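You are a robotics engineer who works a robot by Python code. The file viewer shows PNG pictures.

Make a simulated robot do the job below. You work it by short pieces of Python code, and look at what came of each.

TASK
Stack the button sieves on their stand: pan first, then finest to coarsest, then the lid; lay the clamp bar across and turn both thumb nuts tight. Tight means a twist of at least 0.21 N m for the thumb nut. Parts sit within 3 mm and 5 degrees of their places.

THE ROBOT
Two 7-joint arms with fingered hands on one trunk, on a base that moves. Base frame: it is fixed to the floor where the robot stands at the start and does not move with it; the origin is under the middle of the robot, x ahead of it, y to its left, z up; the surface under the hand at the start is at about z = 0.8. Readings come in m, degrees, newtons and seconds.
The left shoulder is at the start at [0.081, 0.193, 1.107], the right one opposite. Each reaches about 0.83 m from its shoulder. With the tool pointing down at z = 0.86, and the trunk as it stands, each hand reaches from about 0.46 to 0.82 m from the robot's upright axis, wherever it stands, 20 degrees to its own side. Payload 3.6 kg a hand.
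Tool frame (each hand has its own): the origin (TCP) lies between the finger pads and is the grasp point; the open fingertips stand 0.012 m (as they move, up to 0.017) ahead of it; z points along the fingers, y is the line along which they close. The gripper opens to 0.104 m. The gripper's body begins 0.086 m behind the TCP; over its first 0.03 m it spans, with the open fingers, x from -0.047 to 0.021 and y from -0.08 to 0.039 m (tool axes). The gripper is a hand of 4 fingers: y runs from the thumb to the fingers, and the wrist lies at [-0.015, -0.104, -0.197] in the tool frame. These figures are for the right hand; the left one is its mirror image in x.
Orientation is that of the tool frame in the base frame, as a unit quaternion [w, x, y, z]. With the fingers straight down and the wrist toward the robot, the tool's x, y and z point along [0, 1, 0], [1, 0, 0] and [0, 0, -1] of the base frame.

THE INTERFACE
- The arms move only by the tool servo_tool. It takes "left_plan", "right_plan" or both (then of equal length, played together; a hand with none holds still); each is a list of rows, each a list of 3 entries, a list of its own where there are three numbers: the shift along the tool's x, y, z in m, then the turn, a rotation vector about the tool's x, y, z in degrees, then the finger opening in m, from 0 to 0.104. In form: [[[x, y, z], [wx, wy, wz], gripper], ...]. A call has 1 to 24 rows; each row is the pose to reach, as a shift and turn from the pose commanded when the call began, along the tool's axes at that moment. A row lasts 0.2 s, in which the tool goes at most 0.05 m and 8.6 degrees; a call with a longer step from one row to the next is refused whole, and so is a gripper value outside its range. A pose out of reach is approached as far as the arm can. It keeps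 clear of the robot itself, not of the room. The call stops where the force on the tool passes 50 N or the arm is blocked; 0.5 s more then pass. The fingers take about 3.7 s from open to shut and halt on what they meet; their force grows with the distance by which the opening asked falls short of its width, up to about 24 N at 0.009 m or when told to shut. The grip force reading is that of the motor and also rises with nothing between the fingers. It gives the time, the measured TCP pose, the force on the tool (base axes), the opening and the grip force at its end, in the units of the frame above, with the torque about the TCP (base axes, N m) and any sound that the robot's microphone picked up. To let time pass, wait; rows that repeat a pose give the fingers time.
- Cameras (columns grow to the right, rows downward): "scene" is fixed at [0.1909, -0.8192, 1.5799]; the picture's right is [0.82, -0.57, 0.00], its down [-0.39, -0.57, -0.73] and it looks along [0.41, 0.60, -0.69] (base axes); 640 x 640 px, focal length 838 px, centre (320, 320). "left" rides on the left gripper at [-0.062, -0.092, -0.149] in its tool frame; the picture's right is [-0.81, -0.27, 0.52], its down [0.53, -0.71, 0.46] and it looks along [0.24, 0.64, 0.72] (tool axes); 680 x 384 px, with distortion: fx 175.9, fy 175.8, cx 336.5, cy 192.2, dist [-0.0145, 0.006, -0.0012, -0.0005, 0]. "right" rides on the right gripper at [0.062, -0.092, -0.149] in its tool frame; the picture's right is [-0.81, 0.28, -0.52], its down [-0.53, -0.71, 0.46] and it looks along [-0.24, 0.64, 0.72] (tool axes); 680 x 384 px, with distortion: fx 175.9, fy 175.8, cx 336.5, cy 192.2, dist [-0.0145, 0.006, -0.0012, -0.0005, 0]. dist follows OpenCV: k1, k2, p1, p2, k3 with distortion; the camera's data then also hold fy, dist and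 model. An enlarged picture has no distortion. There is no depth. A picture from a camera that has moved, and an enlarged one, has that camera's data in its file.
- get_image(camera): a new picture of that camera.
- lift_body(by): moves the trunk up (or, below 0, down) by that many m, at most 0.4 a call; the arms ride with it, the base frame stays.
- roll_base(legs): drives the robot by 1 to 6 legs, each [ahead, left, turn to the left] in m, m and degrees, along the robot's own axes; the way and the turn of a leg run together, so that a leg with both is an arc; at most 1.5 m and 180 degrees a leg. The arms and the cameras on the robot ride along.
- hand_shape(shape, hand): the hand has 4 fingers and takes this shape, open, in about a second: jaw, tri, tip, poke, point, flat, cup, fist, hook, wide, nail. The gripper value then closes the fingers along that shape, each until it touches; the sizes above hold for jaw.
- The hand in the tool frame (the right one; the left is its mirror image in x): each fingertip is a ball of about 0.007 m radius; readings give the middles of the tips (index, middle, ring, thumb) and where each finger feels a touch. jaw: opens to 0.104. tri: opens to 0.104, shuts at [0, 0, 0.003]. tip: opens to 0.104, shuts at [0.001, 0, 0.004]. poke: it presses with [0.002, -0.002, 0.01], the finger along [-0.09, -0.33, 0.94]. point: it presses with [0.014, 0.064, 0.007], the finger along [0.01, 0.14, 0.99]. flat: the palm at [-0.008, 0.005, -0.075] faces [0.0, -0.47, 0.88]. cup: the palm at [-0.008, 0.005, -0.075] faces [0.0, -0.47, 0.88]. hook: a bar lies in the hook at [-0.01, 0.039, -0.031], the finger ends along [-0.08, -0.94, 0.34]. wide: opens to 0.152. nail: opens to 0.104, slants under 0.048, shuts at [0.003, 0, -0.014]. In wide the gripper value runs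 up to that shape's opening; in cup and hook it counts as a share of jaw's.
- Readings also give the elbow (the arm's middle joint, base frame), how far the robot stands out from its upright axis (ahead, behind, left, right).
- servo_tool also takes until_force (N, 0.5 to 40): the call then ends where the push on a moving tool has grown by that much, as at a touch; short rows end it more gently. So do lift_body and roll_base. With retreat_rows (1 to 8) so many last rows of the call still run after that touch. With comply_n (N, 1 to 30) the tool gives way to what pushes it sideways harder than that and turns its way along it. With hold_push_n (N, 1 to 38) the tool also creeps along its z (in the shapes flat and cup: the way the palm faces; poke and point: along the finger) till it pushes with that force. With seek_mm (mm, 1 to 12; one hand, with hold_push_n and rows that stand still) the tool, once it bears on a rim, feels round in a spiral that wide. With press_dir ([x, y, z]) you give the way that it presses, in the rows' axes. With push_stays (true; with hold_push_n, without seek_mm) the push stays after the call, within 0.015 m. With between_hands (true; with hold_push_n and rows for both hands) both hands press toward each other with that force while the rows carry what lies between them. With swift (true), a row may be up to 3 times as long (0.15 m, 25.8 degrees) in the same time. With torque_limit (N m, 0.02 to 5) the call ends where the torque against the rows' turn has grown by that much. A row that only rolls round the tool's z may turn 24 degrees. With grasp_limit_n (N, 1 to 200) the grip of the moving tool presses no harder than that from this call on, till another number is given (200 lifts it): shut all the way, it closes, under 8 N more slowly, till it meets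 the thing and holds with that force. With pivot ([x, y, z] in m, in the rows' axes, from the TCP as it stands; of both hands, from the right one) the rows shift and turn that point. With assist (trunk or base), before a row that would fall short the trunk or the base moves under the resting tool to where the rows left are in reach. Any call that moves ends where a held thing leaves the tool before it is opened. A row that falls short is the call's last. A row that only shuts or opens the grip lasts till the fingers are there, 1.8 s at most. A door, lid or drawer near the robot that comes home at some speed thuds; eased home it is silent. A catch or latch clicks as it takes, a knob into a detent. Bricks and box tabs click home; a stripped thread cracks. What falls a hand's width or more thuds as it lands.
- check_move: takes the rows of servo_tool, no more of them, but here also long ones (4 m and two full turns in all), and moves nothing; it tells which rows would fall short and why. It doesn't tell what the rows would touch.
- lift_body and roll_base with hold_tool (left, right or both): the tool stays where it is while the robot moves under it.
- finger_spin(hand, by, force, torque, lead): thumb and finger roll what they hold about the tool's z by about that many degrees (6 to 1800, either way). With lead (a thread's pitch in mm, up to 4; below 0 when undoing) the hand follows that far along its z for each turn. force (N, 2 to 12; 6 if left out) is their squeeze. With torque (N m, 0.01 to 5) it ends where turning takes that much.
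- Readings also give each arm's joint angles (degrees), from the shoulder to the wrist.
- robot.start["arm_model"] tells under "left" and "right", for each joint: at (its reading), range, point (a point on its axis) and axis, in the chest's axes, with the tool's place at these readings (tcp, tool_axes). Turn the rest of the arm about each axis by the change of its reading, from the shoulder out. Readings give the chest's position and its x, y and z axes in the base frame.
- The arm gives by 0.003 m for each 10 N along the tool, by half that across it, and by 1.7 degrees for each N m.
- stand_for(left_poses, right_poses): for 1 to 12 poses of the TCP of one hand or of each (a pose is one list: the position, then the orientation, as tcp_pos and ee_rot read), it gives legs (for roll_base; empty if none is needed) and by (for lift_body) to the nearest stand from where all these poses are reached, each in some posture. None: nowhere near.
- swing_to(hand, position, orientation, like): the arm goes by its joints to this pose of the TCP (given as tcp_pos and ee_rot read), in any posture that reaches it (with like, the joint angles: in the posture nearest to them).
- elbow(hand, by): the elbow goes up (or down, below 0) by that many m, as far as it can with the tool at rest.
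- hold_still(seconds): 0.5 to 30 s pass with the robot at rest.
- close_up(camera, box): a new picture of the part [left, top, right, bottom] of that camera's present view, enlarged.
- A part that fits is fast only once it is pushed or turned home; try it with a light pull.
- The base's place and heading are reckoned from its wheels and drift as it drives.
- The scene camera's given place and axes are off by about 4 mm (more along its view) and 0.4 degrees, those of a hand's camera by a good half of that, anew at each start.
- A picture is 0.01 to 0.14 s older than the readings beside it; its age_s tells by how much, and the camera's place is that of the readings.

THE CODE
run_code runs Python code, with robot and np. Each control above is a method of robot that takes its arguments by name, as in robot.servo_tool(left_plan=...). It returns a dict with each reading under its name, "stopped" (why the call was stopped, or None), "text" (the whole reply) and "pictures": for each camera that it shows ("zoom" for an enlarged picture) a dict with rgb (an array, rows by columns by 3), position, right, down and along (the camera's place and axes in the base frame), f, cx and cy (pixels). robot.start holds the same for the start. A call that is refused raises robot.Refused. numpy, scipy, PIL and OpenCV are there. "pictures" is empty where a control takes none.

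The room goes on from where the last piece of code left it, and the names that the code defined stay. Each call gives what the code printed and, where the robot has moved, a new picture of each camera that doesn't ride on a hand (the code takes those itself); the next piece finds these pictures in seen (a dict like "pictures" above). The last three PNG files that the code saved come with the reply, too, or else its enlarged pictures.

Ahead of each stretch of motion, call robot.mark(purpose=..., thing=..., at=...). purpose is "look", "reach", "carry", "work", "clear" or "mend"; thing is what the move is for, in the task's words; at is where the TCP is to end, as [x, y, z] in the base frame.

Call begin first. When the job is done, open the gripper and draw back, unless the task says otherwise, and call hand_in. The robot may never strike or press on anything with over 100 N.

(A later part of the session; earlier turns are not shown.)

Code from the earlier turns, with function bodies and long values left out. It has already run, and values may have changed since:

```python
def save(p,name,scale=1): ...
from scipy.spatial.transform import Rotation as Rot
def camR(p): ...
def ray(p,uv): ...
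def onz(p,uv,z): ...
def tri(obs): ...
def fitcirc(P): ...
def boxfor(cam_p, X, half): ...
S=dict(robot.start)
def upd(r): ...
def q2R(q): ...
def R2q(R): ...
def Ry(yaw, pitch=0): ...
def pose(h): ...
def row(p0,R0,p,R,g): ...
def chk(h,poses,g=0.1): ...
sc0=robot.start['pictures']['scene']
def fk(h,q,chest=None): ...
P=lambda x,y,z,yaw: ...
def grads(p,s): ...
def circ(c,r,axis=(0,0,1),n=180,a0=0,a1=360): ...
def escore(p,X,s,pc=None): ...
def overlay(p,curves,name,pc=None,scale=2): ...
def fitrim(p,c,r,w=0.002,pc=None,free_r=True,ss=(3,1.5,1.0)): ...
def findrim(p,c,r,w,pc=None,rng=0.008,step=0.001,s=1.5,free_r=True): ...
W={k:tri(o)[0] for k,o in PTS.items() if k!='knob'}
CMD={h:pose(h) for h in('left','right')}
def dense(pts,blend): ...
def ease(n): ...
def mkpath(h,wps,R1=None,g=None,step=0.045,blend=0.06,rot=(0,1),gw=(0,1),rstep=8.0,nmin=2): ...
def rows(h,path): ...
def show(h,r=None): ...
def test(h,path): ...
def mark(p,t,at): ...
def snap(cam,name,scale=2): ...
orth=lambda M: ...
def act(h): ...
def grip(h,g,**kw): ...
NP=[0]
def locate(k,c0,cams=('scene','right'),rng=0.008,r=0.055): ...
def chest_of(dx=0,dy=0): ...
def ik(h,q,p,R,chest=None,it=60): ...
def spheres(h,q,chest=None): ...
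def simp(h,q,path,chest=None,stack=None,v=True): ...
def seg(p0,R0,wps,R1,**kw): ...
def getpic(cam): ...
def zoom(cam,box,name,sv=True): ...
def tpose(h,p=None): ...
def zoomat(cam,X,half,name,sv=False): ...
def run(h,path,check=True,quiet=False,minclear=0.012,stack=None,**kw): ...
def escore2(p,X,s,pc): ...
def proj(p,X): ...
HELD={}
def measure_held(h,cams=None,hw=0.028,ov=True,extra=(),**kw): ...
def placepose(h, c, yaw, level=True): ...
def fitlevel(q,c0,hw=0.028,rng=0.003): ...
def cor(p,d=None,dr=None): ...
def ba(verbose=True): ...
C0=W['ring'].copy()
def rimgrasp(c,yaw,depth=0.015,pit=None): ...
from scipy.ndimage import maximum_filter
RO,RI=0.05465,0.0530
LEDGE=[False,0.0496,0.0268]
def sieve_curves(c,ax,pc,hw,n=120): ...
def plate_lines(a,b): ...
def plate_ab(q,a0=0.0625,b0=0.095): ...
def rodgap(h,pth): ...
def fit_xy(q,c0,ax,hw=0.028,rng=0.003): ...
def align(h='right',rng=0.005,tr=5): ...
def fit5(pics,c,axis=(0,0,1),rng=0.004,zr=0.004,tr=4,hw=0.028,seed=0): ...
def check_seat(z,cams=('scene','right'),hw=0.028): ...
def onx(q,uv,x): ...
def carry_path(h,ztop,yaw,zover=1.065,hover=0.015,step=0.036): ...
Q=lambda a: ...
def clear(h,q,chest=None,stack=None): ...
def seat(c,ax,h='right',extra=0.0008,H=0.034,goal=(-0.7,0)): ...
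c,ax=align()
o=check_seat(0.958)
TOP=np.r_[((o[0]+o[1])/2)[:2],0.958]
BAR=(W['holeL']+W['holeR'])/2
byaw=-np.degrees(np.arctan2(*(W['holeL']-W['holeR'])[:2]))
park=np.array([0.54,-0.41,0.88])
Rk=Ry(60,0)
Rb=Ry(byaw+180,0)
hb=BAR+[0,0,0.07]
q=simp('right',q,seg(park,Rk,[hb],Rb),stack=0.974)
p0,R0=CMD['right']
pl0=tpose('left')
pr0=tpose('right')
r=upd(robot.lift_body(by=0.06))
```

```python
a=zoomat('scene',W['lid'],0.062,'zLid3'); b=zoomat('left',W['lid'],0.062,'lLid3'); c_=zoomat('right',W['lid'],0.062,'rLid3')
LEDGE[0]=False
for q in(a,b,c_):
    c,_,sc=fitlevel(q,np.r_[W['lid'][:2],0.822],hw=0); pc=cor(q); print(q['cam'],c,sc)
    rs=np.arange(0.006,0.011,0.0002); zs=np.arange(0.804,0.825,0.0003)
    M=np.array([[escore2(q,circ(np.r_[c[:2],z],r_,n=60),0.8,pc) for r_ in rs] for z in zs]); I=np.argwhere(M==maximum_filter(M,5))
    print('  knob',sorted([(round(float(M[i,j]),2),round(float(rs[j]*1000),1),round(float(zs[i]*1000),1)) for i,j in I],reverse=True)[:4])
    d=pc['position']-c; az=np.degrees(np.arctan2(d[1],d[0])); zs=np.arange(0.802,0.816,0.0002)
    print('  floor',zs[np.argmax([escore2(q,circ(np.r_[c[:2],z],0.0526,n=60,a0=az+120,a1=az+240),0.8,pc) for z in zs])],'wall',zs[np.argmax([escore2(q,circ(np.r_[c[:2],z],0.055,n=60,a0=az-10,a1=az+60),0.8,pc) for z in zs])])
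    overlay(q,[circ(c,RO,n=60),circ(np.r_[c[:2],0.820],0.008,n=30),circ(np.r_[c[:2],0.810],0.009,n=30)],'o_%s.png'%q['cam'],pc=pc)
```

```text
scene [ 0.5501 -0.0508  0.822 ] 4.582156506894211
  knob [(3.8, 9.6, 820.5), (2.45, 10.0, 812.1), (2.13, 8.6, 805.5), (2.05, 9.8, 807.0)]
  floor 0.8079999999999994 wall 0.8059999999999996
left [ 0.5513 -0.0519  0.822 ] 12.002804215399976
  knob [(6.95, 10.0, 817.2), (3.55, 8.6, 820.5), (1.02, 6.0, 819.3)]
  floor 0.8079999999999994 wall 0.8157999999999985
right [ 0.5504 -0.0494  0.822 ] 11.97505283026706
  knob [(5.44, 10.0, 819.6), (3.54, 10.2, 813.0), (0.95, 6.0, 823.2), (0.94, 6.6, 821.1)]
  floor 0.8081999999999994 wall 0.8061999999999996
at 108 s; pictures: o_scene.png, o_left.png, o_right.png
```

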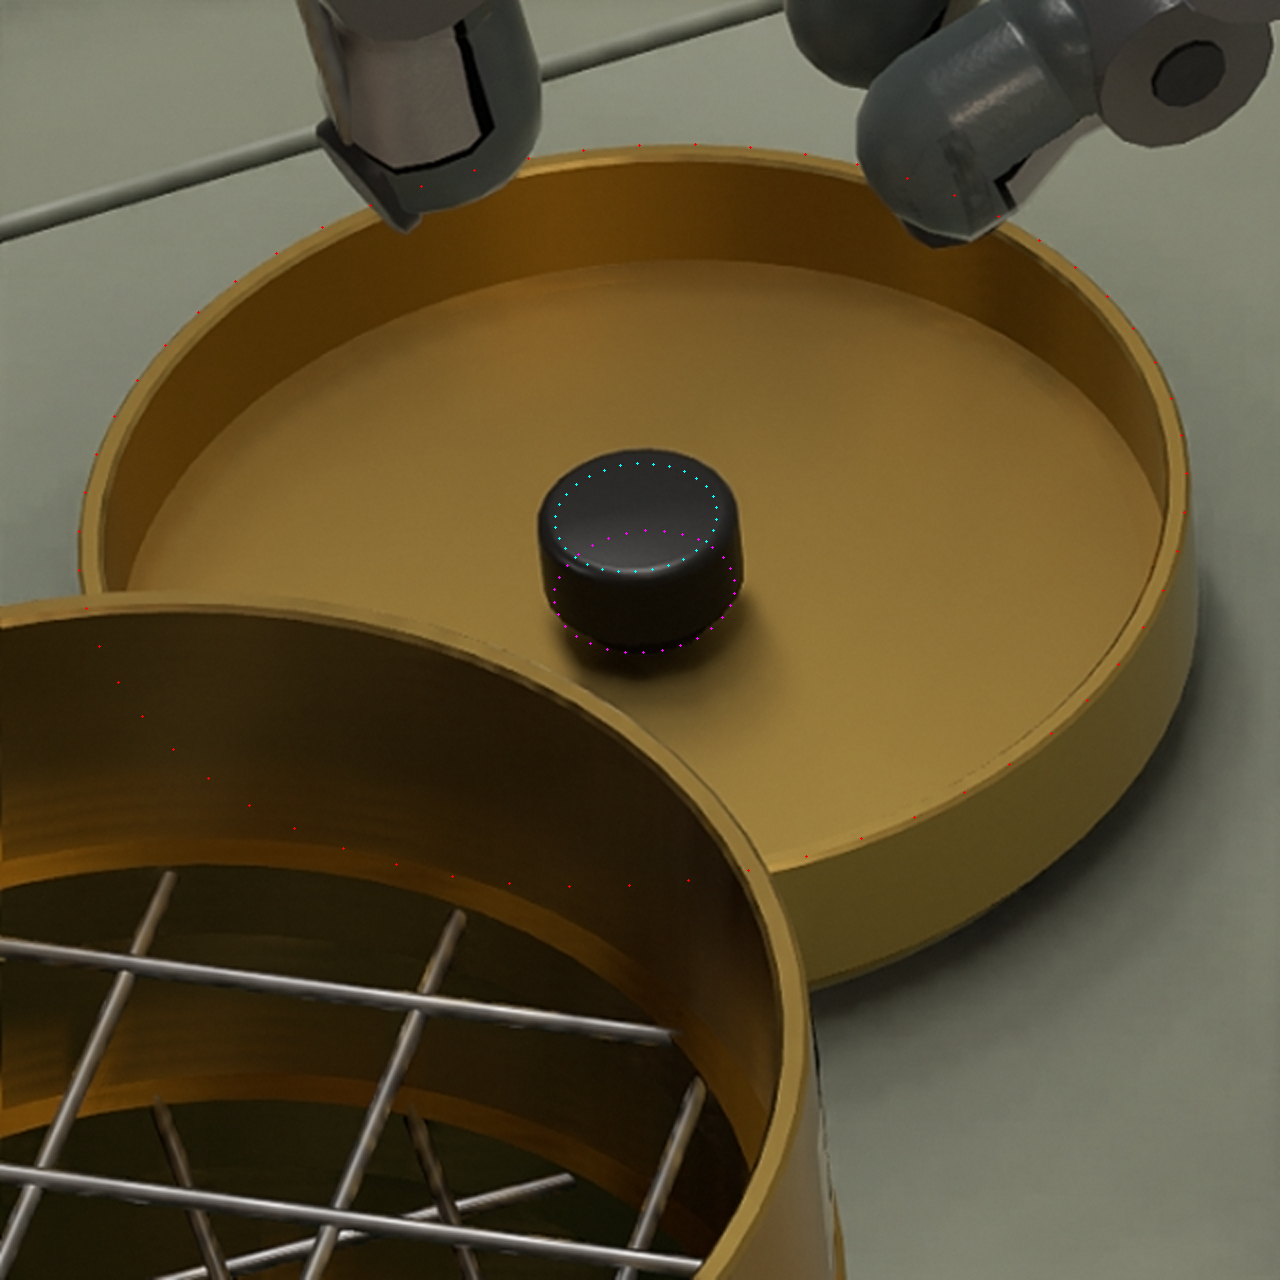

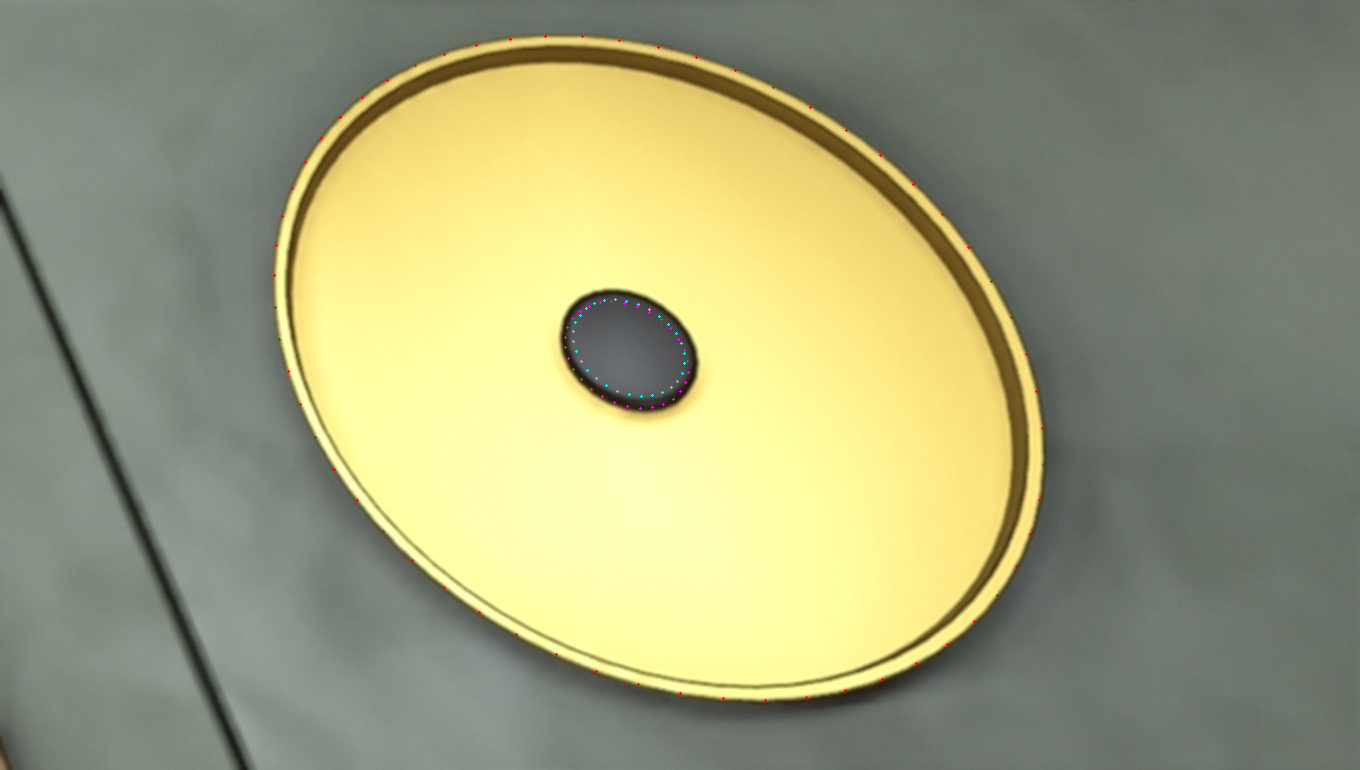

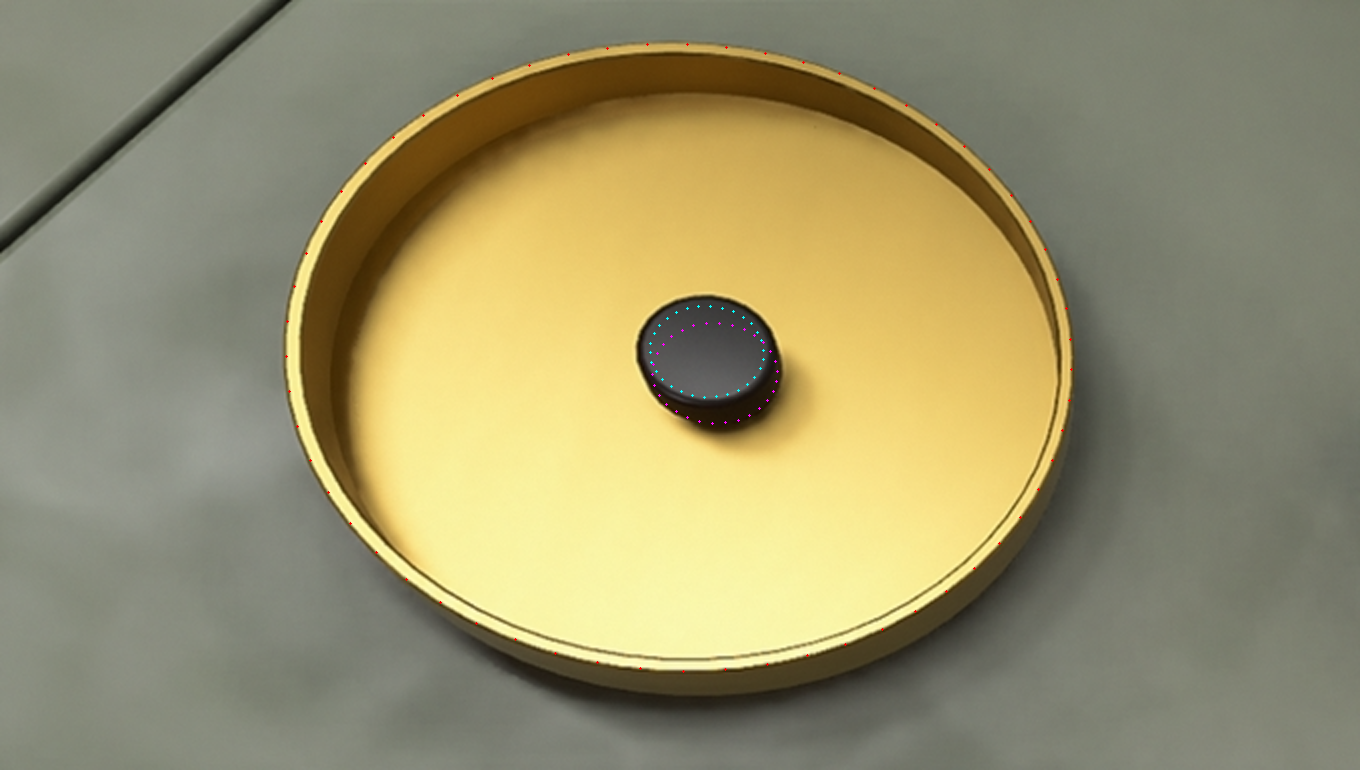

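```python
W['lid']=np.array([0.5504,-0.0510,0.822])
Rl=Ry(-40); gl=np.r_[W['lid'][:2],0.8195]; hl=gl+[0,0,0.04]
park=np.array([0.56,-0.40,0.88]); Rk=Ry(75,0)
pl=mkpath('left',[hl+[0,0.01,0.1],hl],Rl,0.036,step=0.04,blend=0.08,rot=(0,0.8),gw=(0,0.95),nmin=14)
pr=mkpath('right',[[0.55,-0.33,1.0],park],Rk,0.04,step=0.04,blend=0.08,nmin=14); print(len(pl),len(pr))
ql=simp('left',S['left_joint angles'],pl+[(gl,Rl,0)],stack=0.958); qr=simp('right',S['right_joint angles'],pr,stack=0.958)
print(robot.check_move(left_plan=rows('left',pl),right_plan=rows('right',pr))['text'])
tl=np.r_[TOP[:2],0.9715]
ql2=simp('left',ql,seg(gl,Rl,[np.r_[gl[:2],1.045],np.r_[tl[:2],1.045],tl],Ry(-45)),stack=0.958)
pc=cor(sc0); overlay(getpic('scene'),[circ(c_,r_,axis=c_-pc['position'],n=100) for c_,r_ in spheres('right',qr)+spheres('left',ql2)],'occ.png',pc=pc,scale=1)
q=simp('right',qr,seg(park,Rk,[hb,BAR],Rb,rot=(0,0.7)),stack=0.974)
q=simp('right',q,seg(BAR,Rb,[np.r_[BAR[:2],1.02],np.r_[C0[:2],1.02]],Rb),stack=0.974)
q=simp('right',q,seg(np.r_[C0[:2],1.02],Rb,[np.r_[C0[:2],1.008]],Rb),stack=0.974)
overlay(getpic('scene'),[circ(c_,r_,axis=c_-pc['position'],n=100) for c_,r_ in spheres('right',q)],'occ2.png',pc=pc,scale=1)
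```

```text
14 14
   end [ 0.55  -0.051  0.82 ] q [ 92.  11. -91. 103.  34. -68.  57.] elbow [0.46  0.316 1.03 ] min clear 0.095 max err 0.0002
   end [ 0.56 -0.4   0.88] q [ 116.   76. -107.   60.  137.  -78. -101.] elbow [ 0.289 -0.398  1.154] min clear 0.073 max err 0.0001
every row is in reach
left fingertips at the last pose, as now bent (base frame): [[0.59, -0.092, 0.857], [0.602, -0.08, 0.856], [0.614, -0.067, 0.86], [0.504, -0.012, 0.858]]
right fingertips at the last pose, as now bent (base frame): [[0.555, -0.38, 0.878], [0.571, -0.385, 0.877], [0.581, -0.415, 0.937], [0.554, -0.421, 0.878]]
   end [ 0.419 -0.221  0.972] q [118. -23. -89.  94.  54. -80.  74.] elbow [0.457 0.134 1.165] min clear 0.037 max err 0.0001
   end [ 0.573 -0.246  0.823] q [ 113.   46. -111.   66.  114.  -99. -154.] elbow [ 0.419 -0.307  1.134] min clear 0.068 max err 0.0002
   end [ 0.42  -0.222  1.02 ] q [ 149.   73. -115.  116.  130. -112. -123.] elbow [ 0.292 -0.394  1.214] min clear 0.049 max err 0.0001
   end [ 0.42  -0.222  1.008] q [ 147.   73. -116.  117.  128. -111. -124.] elbow [ 0.292 -0.394  1.211] min clear 0.044 max err 0.0001
at 108 s; pictures: scene, occ.png, occ2.png
```

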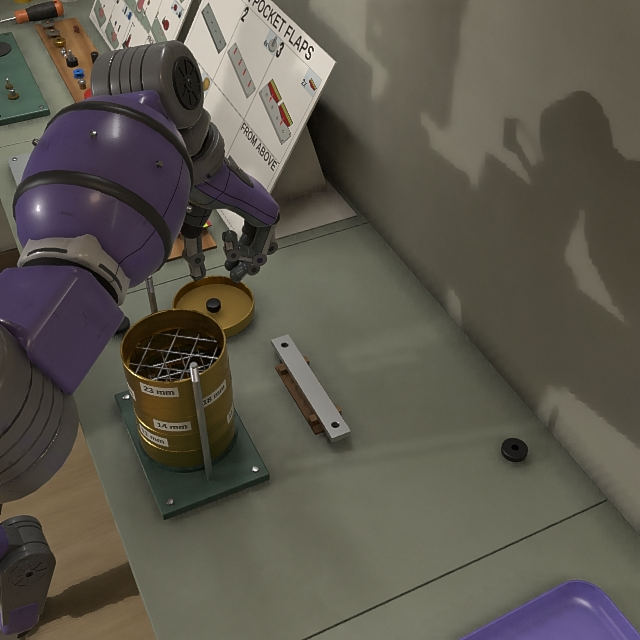

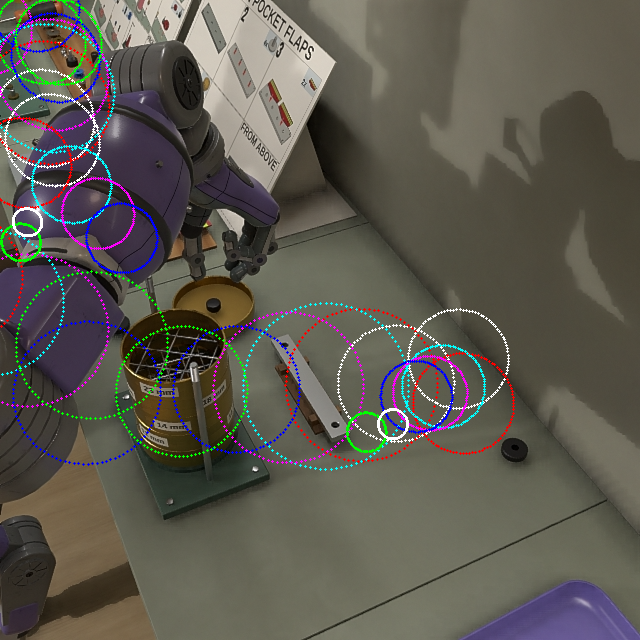

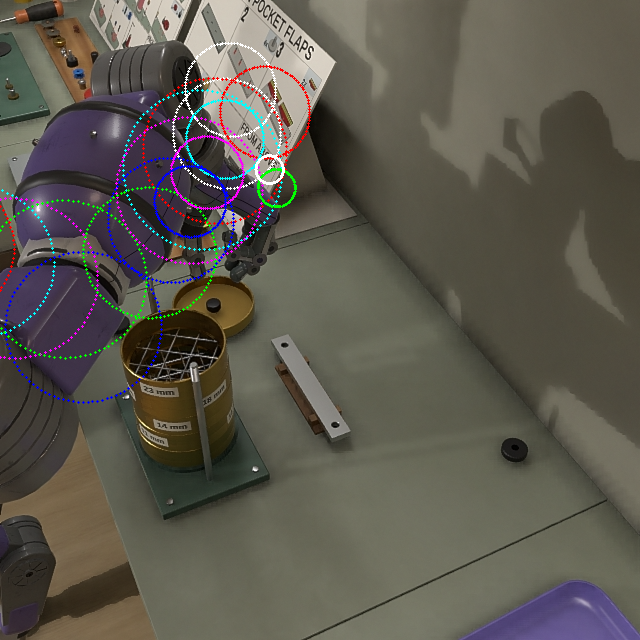

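```python
for yw,yp in((110,130),(130,150),(150,171)):
    Rl=Ry(yw); hl=gl+[0,0,0.04]
    pr=mkpath('right',[[0.55,-0.14,1.0],hl],Rl,0.036,step=0.04,blend=0.08,rot=(0,0.9))
    print(yw,len(pr)); test('right',pr+[(gl,Rl,0.036)])
    q=simp('right',S['right_joint angles'],pr+[(gl,Rl,0)],stack=0.958)
    q=simp('right',q,seg(gl,Rl,[np.r_[gl[:2],0.9],[0.52,-0.15,1.05],np.r_[tl[:2],1.05],tl],Ry(yp),rot=(0.1,0.8)),stack=0.958)
    overlay(getpic('scene'),[circ(c_,r_,axis=c_-pc['position'],n=100) for c_,r_ in spheres('right',q)],'occ%d.png'%yw,pc=pc,scale=1)
```

```text
110 19
20 rows: every row is in reach
right fingertips at the last pose, as now bent (base frame): [[0.535, -0.037, 0.817], [0.551, -0.032, 0.816], [0.576, -0.051, 0.876], [0.557, -0.071, 0.817]]
   end [ 0.55  -0.051  0.82 ] q [105.  51. -98.  96. 117. -59. -79.] elbow [ 0.396 -0.327  1.11 ] min clear 0.045 max err 0.0001
   end [ 0.419 -0.221  0.972] q [121.  86. -92. 116. 127. -96. -97.] elbow [ 0.235 -0.413  1.167] min clear 0.013 max err 0.0001
130 22
23 rows: every row is in reach
right fingertips at the last pose, as now bent (base frame): [[0.53, -0.043, 0.817], [0.544, -0.033, 0.816], [0.574, -0.042, 0.876], [0.563, -0.068, 0.817]]
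   end [ 0.55  -0.051  0.82 ] q [105.  44. -97.  88. 119. -73. -95.] elbow [ 0.419 -0.3    1.105] min clear 0.038 max err 0.0002
   end [ 0.419 -0.221  0.972] q [ 121.   80.  -92.  116.  125. -104. -110.] elbow [ 0.267 -0.406  1.168] min clear 0.02 max err 0.0001
150 25
Traceback (most recent call last):
  File "code76", line 5, in <module>
    print(yw,len(pr)); test('right',pr+[(gl,Rl,0.036)])
                       ~~~~^^^^^^^^^^^^^^^^^^^^^^^^^^^^
  File "code15", line 41, in test
    def test(h,path): print(len(path),'rows:',robot.check_move(**{h+'_plan':rows(h,path)})['text'])
                                              ~~~~~~~~~~~~~~~~^^^^^^^^^^^^^^^^^^^^^^^^^^^^
Refused: the rows must be a list of 1 to 24 entries
at 108 s; pictures: scene, occ110.png, occ130.png
```

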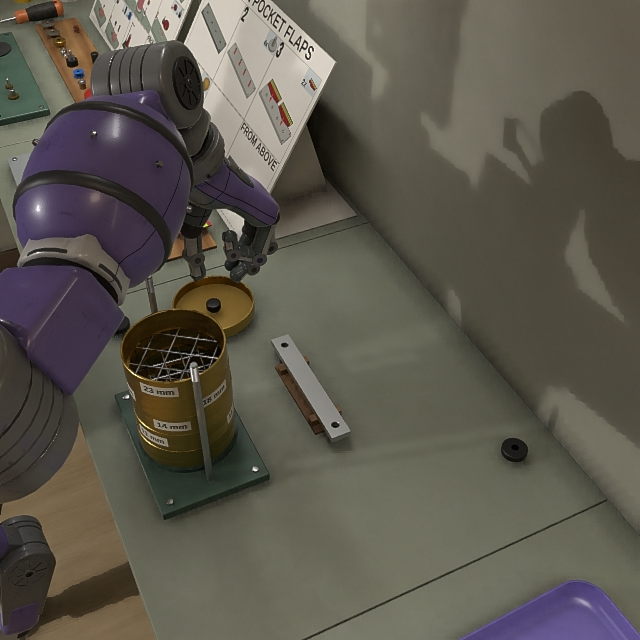

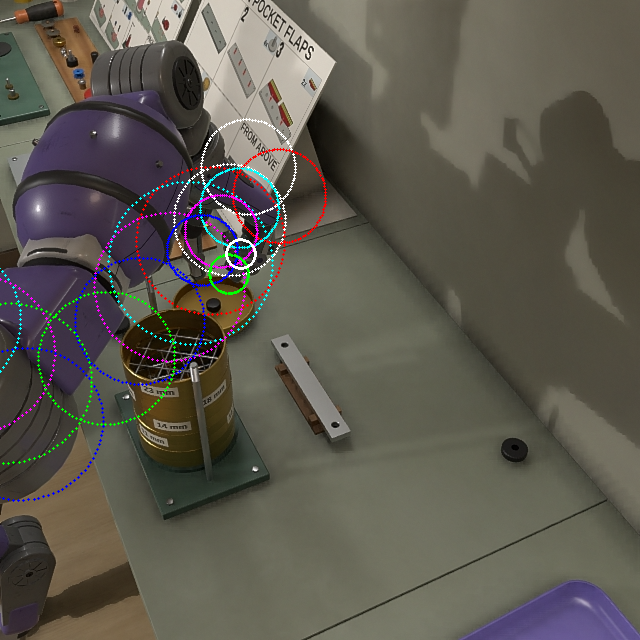

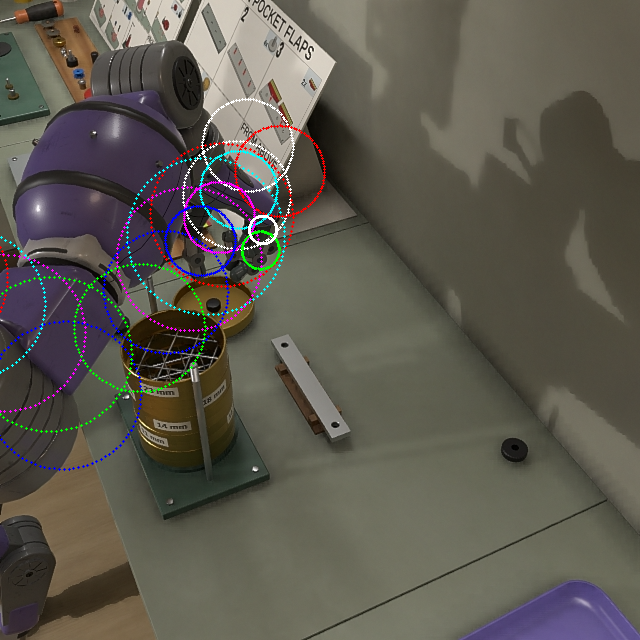

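```python
Rl=Ry(130); hl=gl+[0,0,0.035]
pr=mkpath('right',[[0.55,-0.12,1.0],hl],Rl,0.036,step=0.04,blend=0.08,rot=(0,0.95),rstep=8.4)
mark('reach','lid',gl)
r=run('right',pr,stack=0.958,minclear=0.03)
r=upd(robot.elbow(hand='right',by=0.05)); show('right',r); act('right'); print(S['right_fingertips'])
def sieve_curves(c,ax,pc,hw,n=120):   # lid model
    d=pc['position']-c; az=np.degrees(np.arctan2(d[1],d[0])); hd=np.linalg.norm(d-(d@ax)*ax)
    out=[(circ(c,RO,ax,n),1),(circ(c,RI,ax,n),1)]
    if hd>0.08:
        ha=np.degrees(np.arccos(0.055/hd))-5; out.append((circ(c-0.016*ax,0.055,ax,n//2,az-ha,az+ha),0.7))
    out.append((circ(c-0.014*ax,0.0526,ax,n,az+180-85,az+180+85),0.8))
    return out
q=zoomat('right',W['lid'],0.07,'rLid4'); c,_,sc=fitlevel(q,W['lid'].copy()); print(c,sc); overlay(q,[X for X,_ in sieve_curves(c,np.array([0,0,1.]),cor(q),0,90)],'o_right.png',pc=cor(q))
p,Ra=tpose('right'); print('knob in tool',Ra.T@(c-p)); print(fit5([q],c))
```

```text
t 112.7 stopped: None | tcp [ 0.5492 -0.0521  0.855 ] err mm [-1.2 -1.1  0.5] rot err [-0.23  0.28 -0.01] F [-0.2, -0.7, 0.1] T [0.01, -0.01, 0.01] gap 0.035 grip 0.0
   elbow [0.4164, -0.3065, 1.1209] q [107.6, 46.1, -95.0, 91.4, 120.0, -76.1, -92.0] chest [0.1638, 0.0886, 1.1749]
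    {"right joints allow a turn about the tool's z of": [220.0, -110.0]}
   actual [ 0.5502 -0.0528  0.8556] err mm [-0.2 -1.8  1.1] rot [-0.28  0.08  0.12]
t 113.6 stopped: None | tcp [ 0.5497 -0.0524  0.8564] err mm [-0.7 -1.4  1.9] rot err [-0.25  0.03 -0.12] F [-0.8, 0.5, 0.4] T [0.01, -0.02, 0.0] gap 0.0351 grip 0.1
   elbow [0.4272, -0.2955, 1.1685] q [121.6, 43.4, -115.8, 91.3, 132.3, -67.2, -99.0] chest [0.1638, 0.0888, 1.1749]
   actual [ 0.5519 -0.0524  0.8552] err mm [ 1.5 -1.4  0.7] rot [-0.18  0.05 -0.01]
[[0.0087, 0.024, 0.0028], [-0.0092, 0.025, 0.0038], [-0.0246, -0.007, -0.0561], [-0.0002, -0.0247, 0.0026]]
[ 0.5508 -0.0537  0.822 ] 10.793622610580305
knob in tool [ 0.0015 -0.0002  0.0332]
(array([ 0.5509, -0.0535,  0.8215]), array([ 0.0042, -0.003 ,  1.    ]), np.float64(10.953435008159307))
at 114 s; pictures: scene, o_right.png
```

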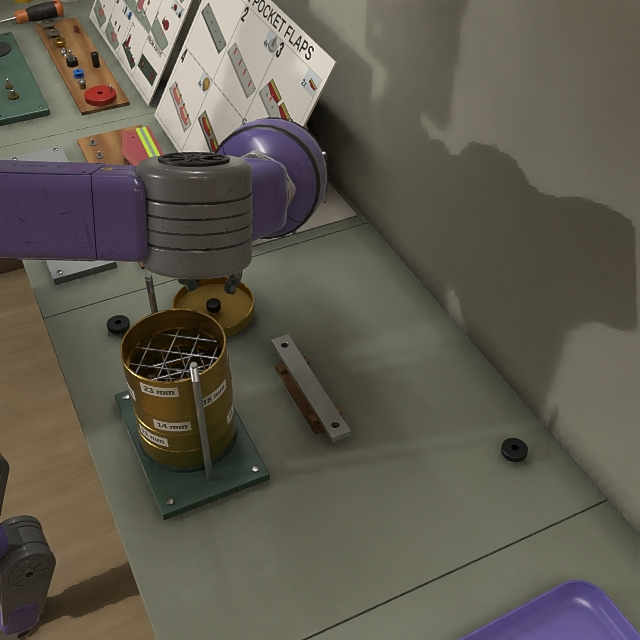

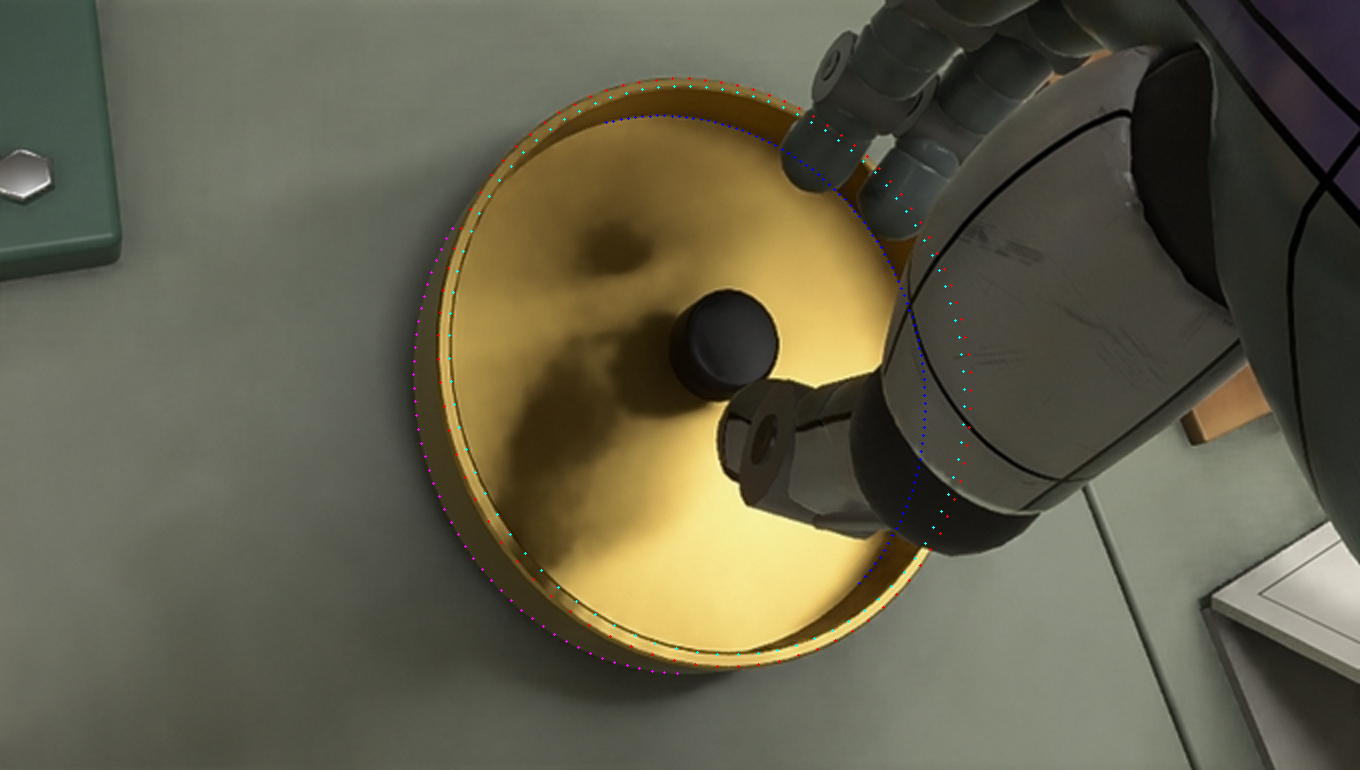

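```python
p0,R0=CMD['right']
tgt=p0+R0@np.array([0.0014,-0.001,0.0355])
r=run('right',mkpath('right',[tgt],step=0.012),stack=0.958)
r=grip('right',0.0,grasp_limit_n=12); print(S['right_fingertips'])
HELD['right']=(np.array([0,0.001,-0.002]),np.array([0,0,-1.]))
c,ax=measure_held('right',cams=('right',)); zoomat('scene',c,0.03,'zG',True)
```

```text
t 115.1 stopped: None | tcp [ 0.5504 -0.0534  0.8198] err mm [ 0.4 -0.7  0.8] rot err [-0.25  0.03 -0.01] F [-0.2, -0.6, 1.6] T [0.0, 0.02, 0.05] gap 0.0352 grip 0.0
   elbow [0.4324, -0.2924, 1.149] q [117.5, 41.9, -116.8, 88.2, 131.6, -64.7, -102.1] chest [0.1637, 0.0886, 1.1752]
    {'right_touch': [None, [-0.0129, 0.0227, 0.0121], None, [0.0038, -0.029, 0.0117]], "right joints allow a turn about the tool's z of": [60.0, -110.0]}
   actual [ 0.5517 -0.0552  0.82  ] err mm [ 1.7 -2.6  1. ] rot [-0.15  0.04  0.08]
t 117.0 stopped: None | tcp [ 0.5503 -0.0535  0.8197] err mm [ 0.3 -0.8  0.7] rot err [-0.25  0.03 -0.01] F [0.1, 0.1, 0.9] T [-0.01, -0.02, -0.02] gap 0.0123 grip 11.4
   elbow [0.4335, -0.2907, 1.1475] q [117.5, 41.9, -116.8, 88.3, 131.5, -64.6, -102.0] chest [0.1637, 0.0886, 1.1751]
    {'left_mean force': [-0.07, -0.06, 0.09], 'right_mean force': [0.03, 0.09, 1.2], 'right_touch': [[0.006, 0.0078, 0.0046], [-0.006, 0.0091, 0.0041], None, [0.0009, -0.0091, 0.0034]], "right joints allow a turn about the tool's z of": [60.0, -110.0]}
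   actual [ 0.5516 -0.0553  0.8199] err mm [ 1.7 -2.6  0.9] rot [-0.17 -0.    0.07]
[[0.0088, 0.012, 0.0038], [-0.0092, 0.013, 0.0045], [-0.025, -0.0067, -0.0603], [0.0, -0.014, 0.0025]]
held centre [ 0.5512 -0.0553  0.822 ] tilt deg [0.33 0.01] in tool [ 0.0003  0.0003 -0.0021] tilt in tool [-0.16 -0.33] 10.3
at 117 s; pictures: scene, o_right.png, zG.png
```

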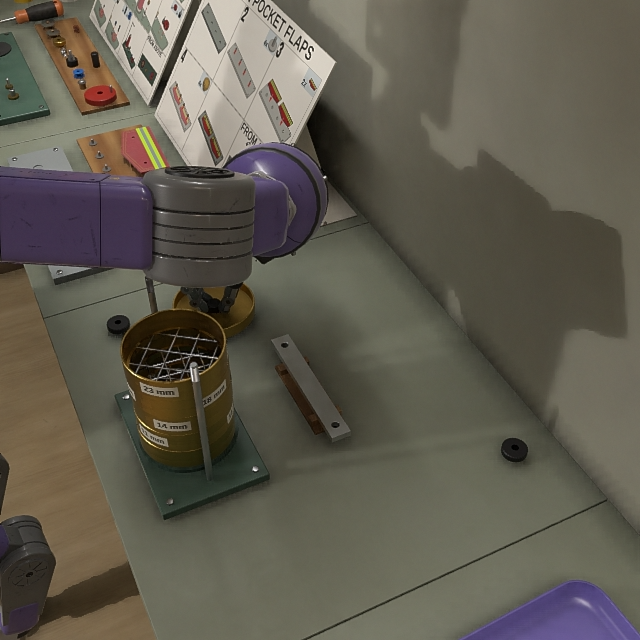

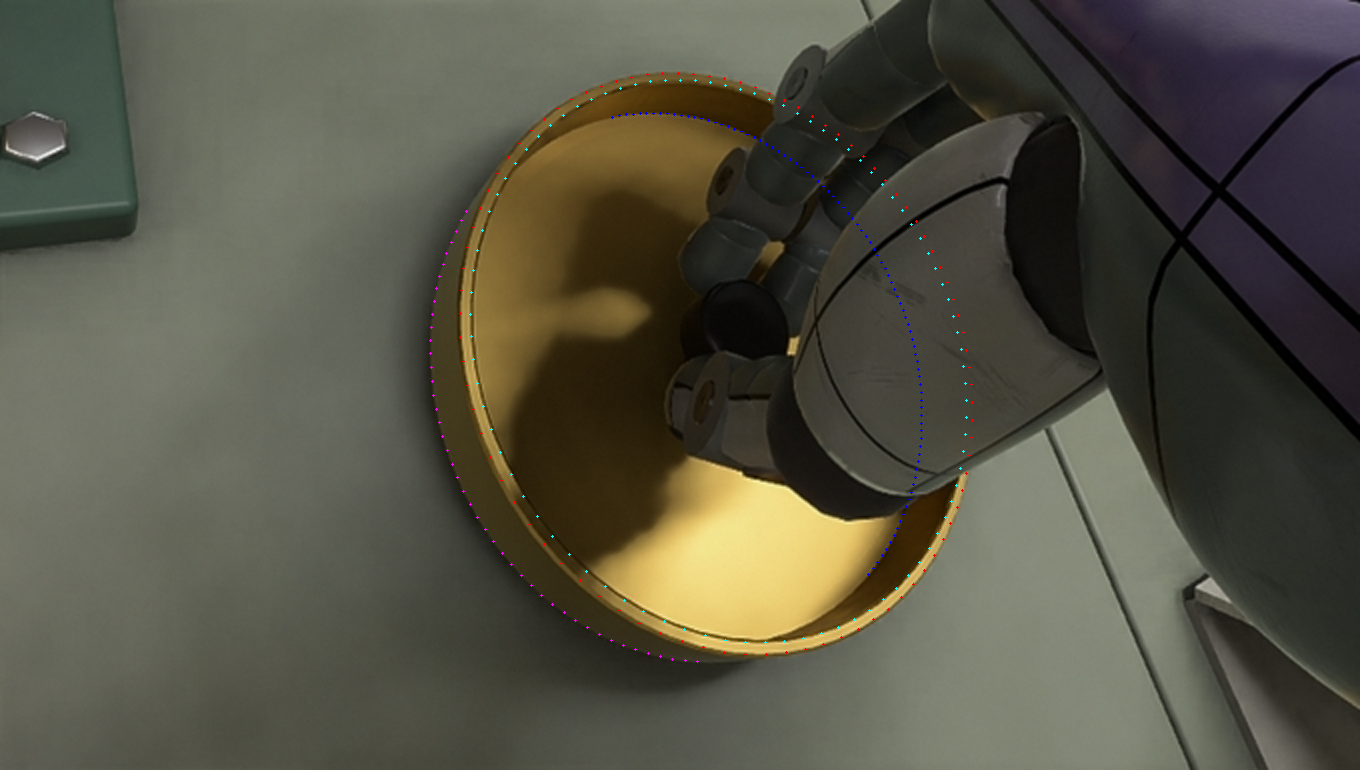

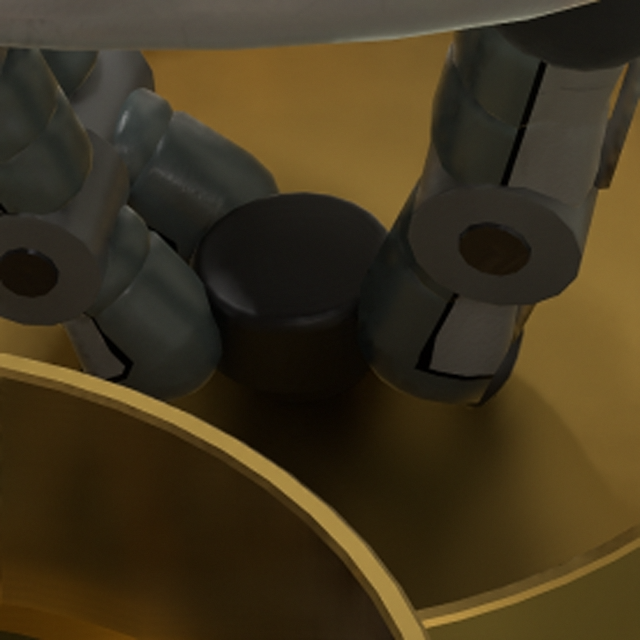

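```python
PIT=0
p0,R0=CMD['right']
t,Rt=placepose('right',[*TOP[:2],0.974],165)
mark('carry','lid',t)
r=run('right',[(p0+[0,0,z],R0,0.0) for z in (0.002,0.007,0.016,0.028,0.037,0.04)],check=False)
c,ax=measure_held('right',cams=('right',),rng=0.004,zr=0.004,tr=7)
def align(h='right',rng=0.004,tr=5,H=0.022):
    p,R=tpose(h); c0=p+R@HELD[h][0]; NP[0]+=1
    qh=zoomat(h,c0,0.085,'%s_%d'%(h,NP[0])); qs=zoomat('scene',c0-[0,0,0.005],0.072,'scene_%d'%NP[0])
    c,ax,sc=fit5([qh],c0,R@HELD[h][1],rng=rng,zr=0.004,tr=tr)
    HELD[h]=(R.T@(c-p),R.T@ax)
    cs,s3=fit_xy(qs,c,ax,rng=0.005)
    print('in tool',HELD[h][0],np.degrees(np.arcsin(HELD[h][1][:2])).round(1),'tilt',np.degrees(ax[:2]).round(1),'scores',round(sc,1),round(s3,1))
    sk=lambda c:((c-H*ax-TOP)*1000).round(1)
    print('skirt off: hand raw',sk(c),'scene',sk(cs))
    overlay(qh,[X for X,_ in sieve_curves(c,ax,cor(qh),0.028,90)]+[circ(TOP,RO,n=90),np.vstack([circ(W[k],0.0029,n=20) for k in('rodL_top','rodR_top')])],'o_hand.png',pc=cor(qh))
    overlay(qs,[X for X,_ in sieve_curves(cs,ax,cor(qs),0.028,90)]+[circ(TOP,RO,n=90)],'o_scene.png',pc=cor(qs))
    return c,cs,ax
if r['right_grip_force']>9 and np.degrees(np.linalg.norm(ax[:2]))<6 and HELD['right'][0][2]<-0.0005:
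    p0,R0=CMD['right']; ov_,Rt=placepose('right',[*TOP[:2],1.045],165); hv,_=placepose('right',[*TOP[:2],0.989],165)
    pth=mkpath('right',[np.r_[p0[:2]+[0,-0.01],0.93],[0.53,-0.17,ov_[2]],ov_,hv],Rt,step=0.032,blend=0.04,rot=(0.05,0.75))
    P=np.array([p+R@HELD['right'][0]+[0,0,0.012] for p,R,_ in pth]); gap=rodgap('right',[(p+[0,0,0.012],R,0) for p,R,_ in pth]); print(len(pth),gap)
    if gap>0.0105:
        r=run('right',pth,stack=0.958); c,cs,ax=align()
```

```text
t 118.6 stopped: None | tcp [ 0.5503 -0.0534  0.8605] err mm [ 0.3 -0.7  1.5] rot err [-0.25  0.03 -0.01] F [0.0, 0.5, -1.0] T [-0.02, 0.0, 0.02] gap 0.0118 grip 12.0
   elbow [0.4243, -0.2978, 1.1722] q [122.8, 43.8, -116.4, 91.8, 132.9, -67.4, -99.0] chest [0.1643, 0.0908, 1.1737]
    {'right_touch': [[0.0047, 0.0087, 0.0038], [-0.0074, 0.009, 0.0034], None, [-0.0002, -0.0083, 0.0031]], "right joints allow a turn about the tool's z of": [60.0, -110.0]}
   actual [ 0.5509 -0.0551  0.8606] err mm [ 1.  -2.4  1.6] rot [-0.16  0.05  0.06]
held centre [ 0.5506 -0.0546  0.8624] tilt deg [0.01 0.75] in tool [-0.      0.0006 -0.0018] tilt in tool [-0.35  0.48] 10.1
15 0.010994026088949666
t 122.0 stopped: None | tcp [ 0.4188 -0.2216  0.9904] err mm [-1.  -0.   3.2] rot err [ 0.06 -0.11 -0.21] F [0.9, 0.0, -2.0] T [0.03, 0.0, -0.01] gap 0.0118 grip 11.4
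   elbow [0.2829, -0.3967, 1.1976] q [142.2, 75.5, -113.3, 115.9, 126.8, -108.0, -121.1] chest [0.1642, 0.0908, 1.1739]
    {'right_touch': [[0.0062, 0.008, 0.004], [-0.0054, 0.0096, 0.0034], None, [-0.0003, -0.0085, 0.0029]], "right joints allow a turn about the tool's z of": [130.0, -70.0]}
   actual [ 0.4208 -0.222   0.9883] err mm [ 1.  -0.5  1.1] rot [ 0.07 -0.17 -0.08]
in tool [ 0.0003  0.0007 -0.0016] [-1.5  1.4] tilt [-0.7  1.3] scores 9.7 6.2
skirt off: hand raw [ 1.1 -1.2  9.9] scene [-1.   0.3  9.9]
at 122 s; pictures: scene, o_right.png, o_hand.png, o_scene.png
```

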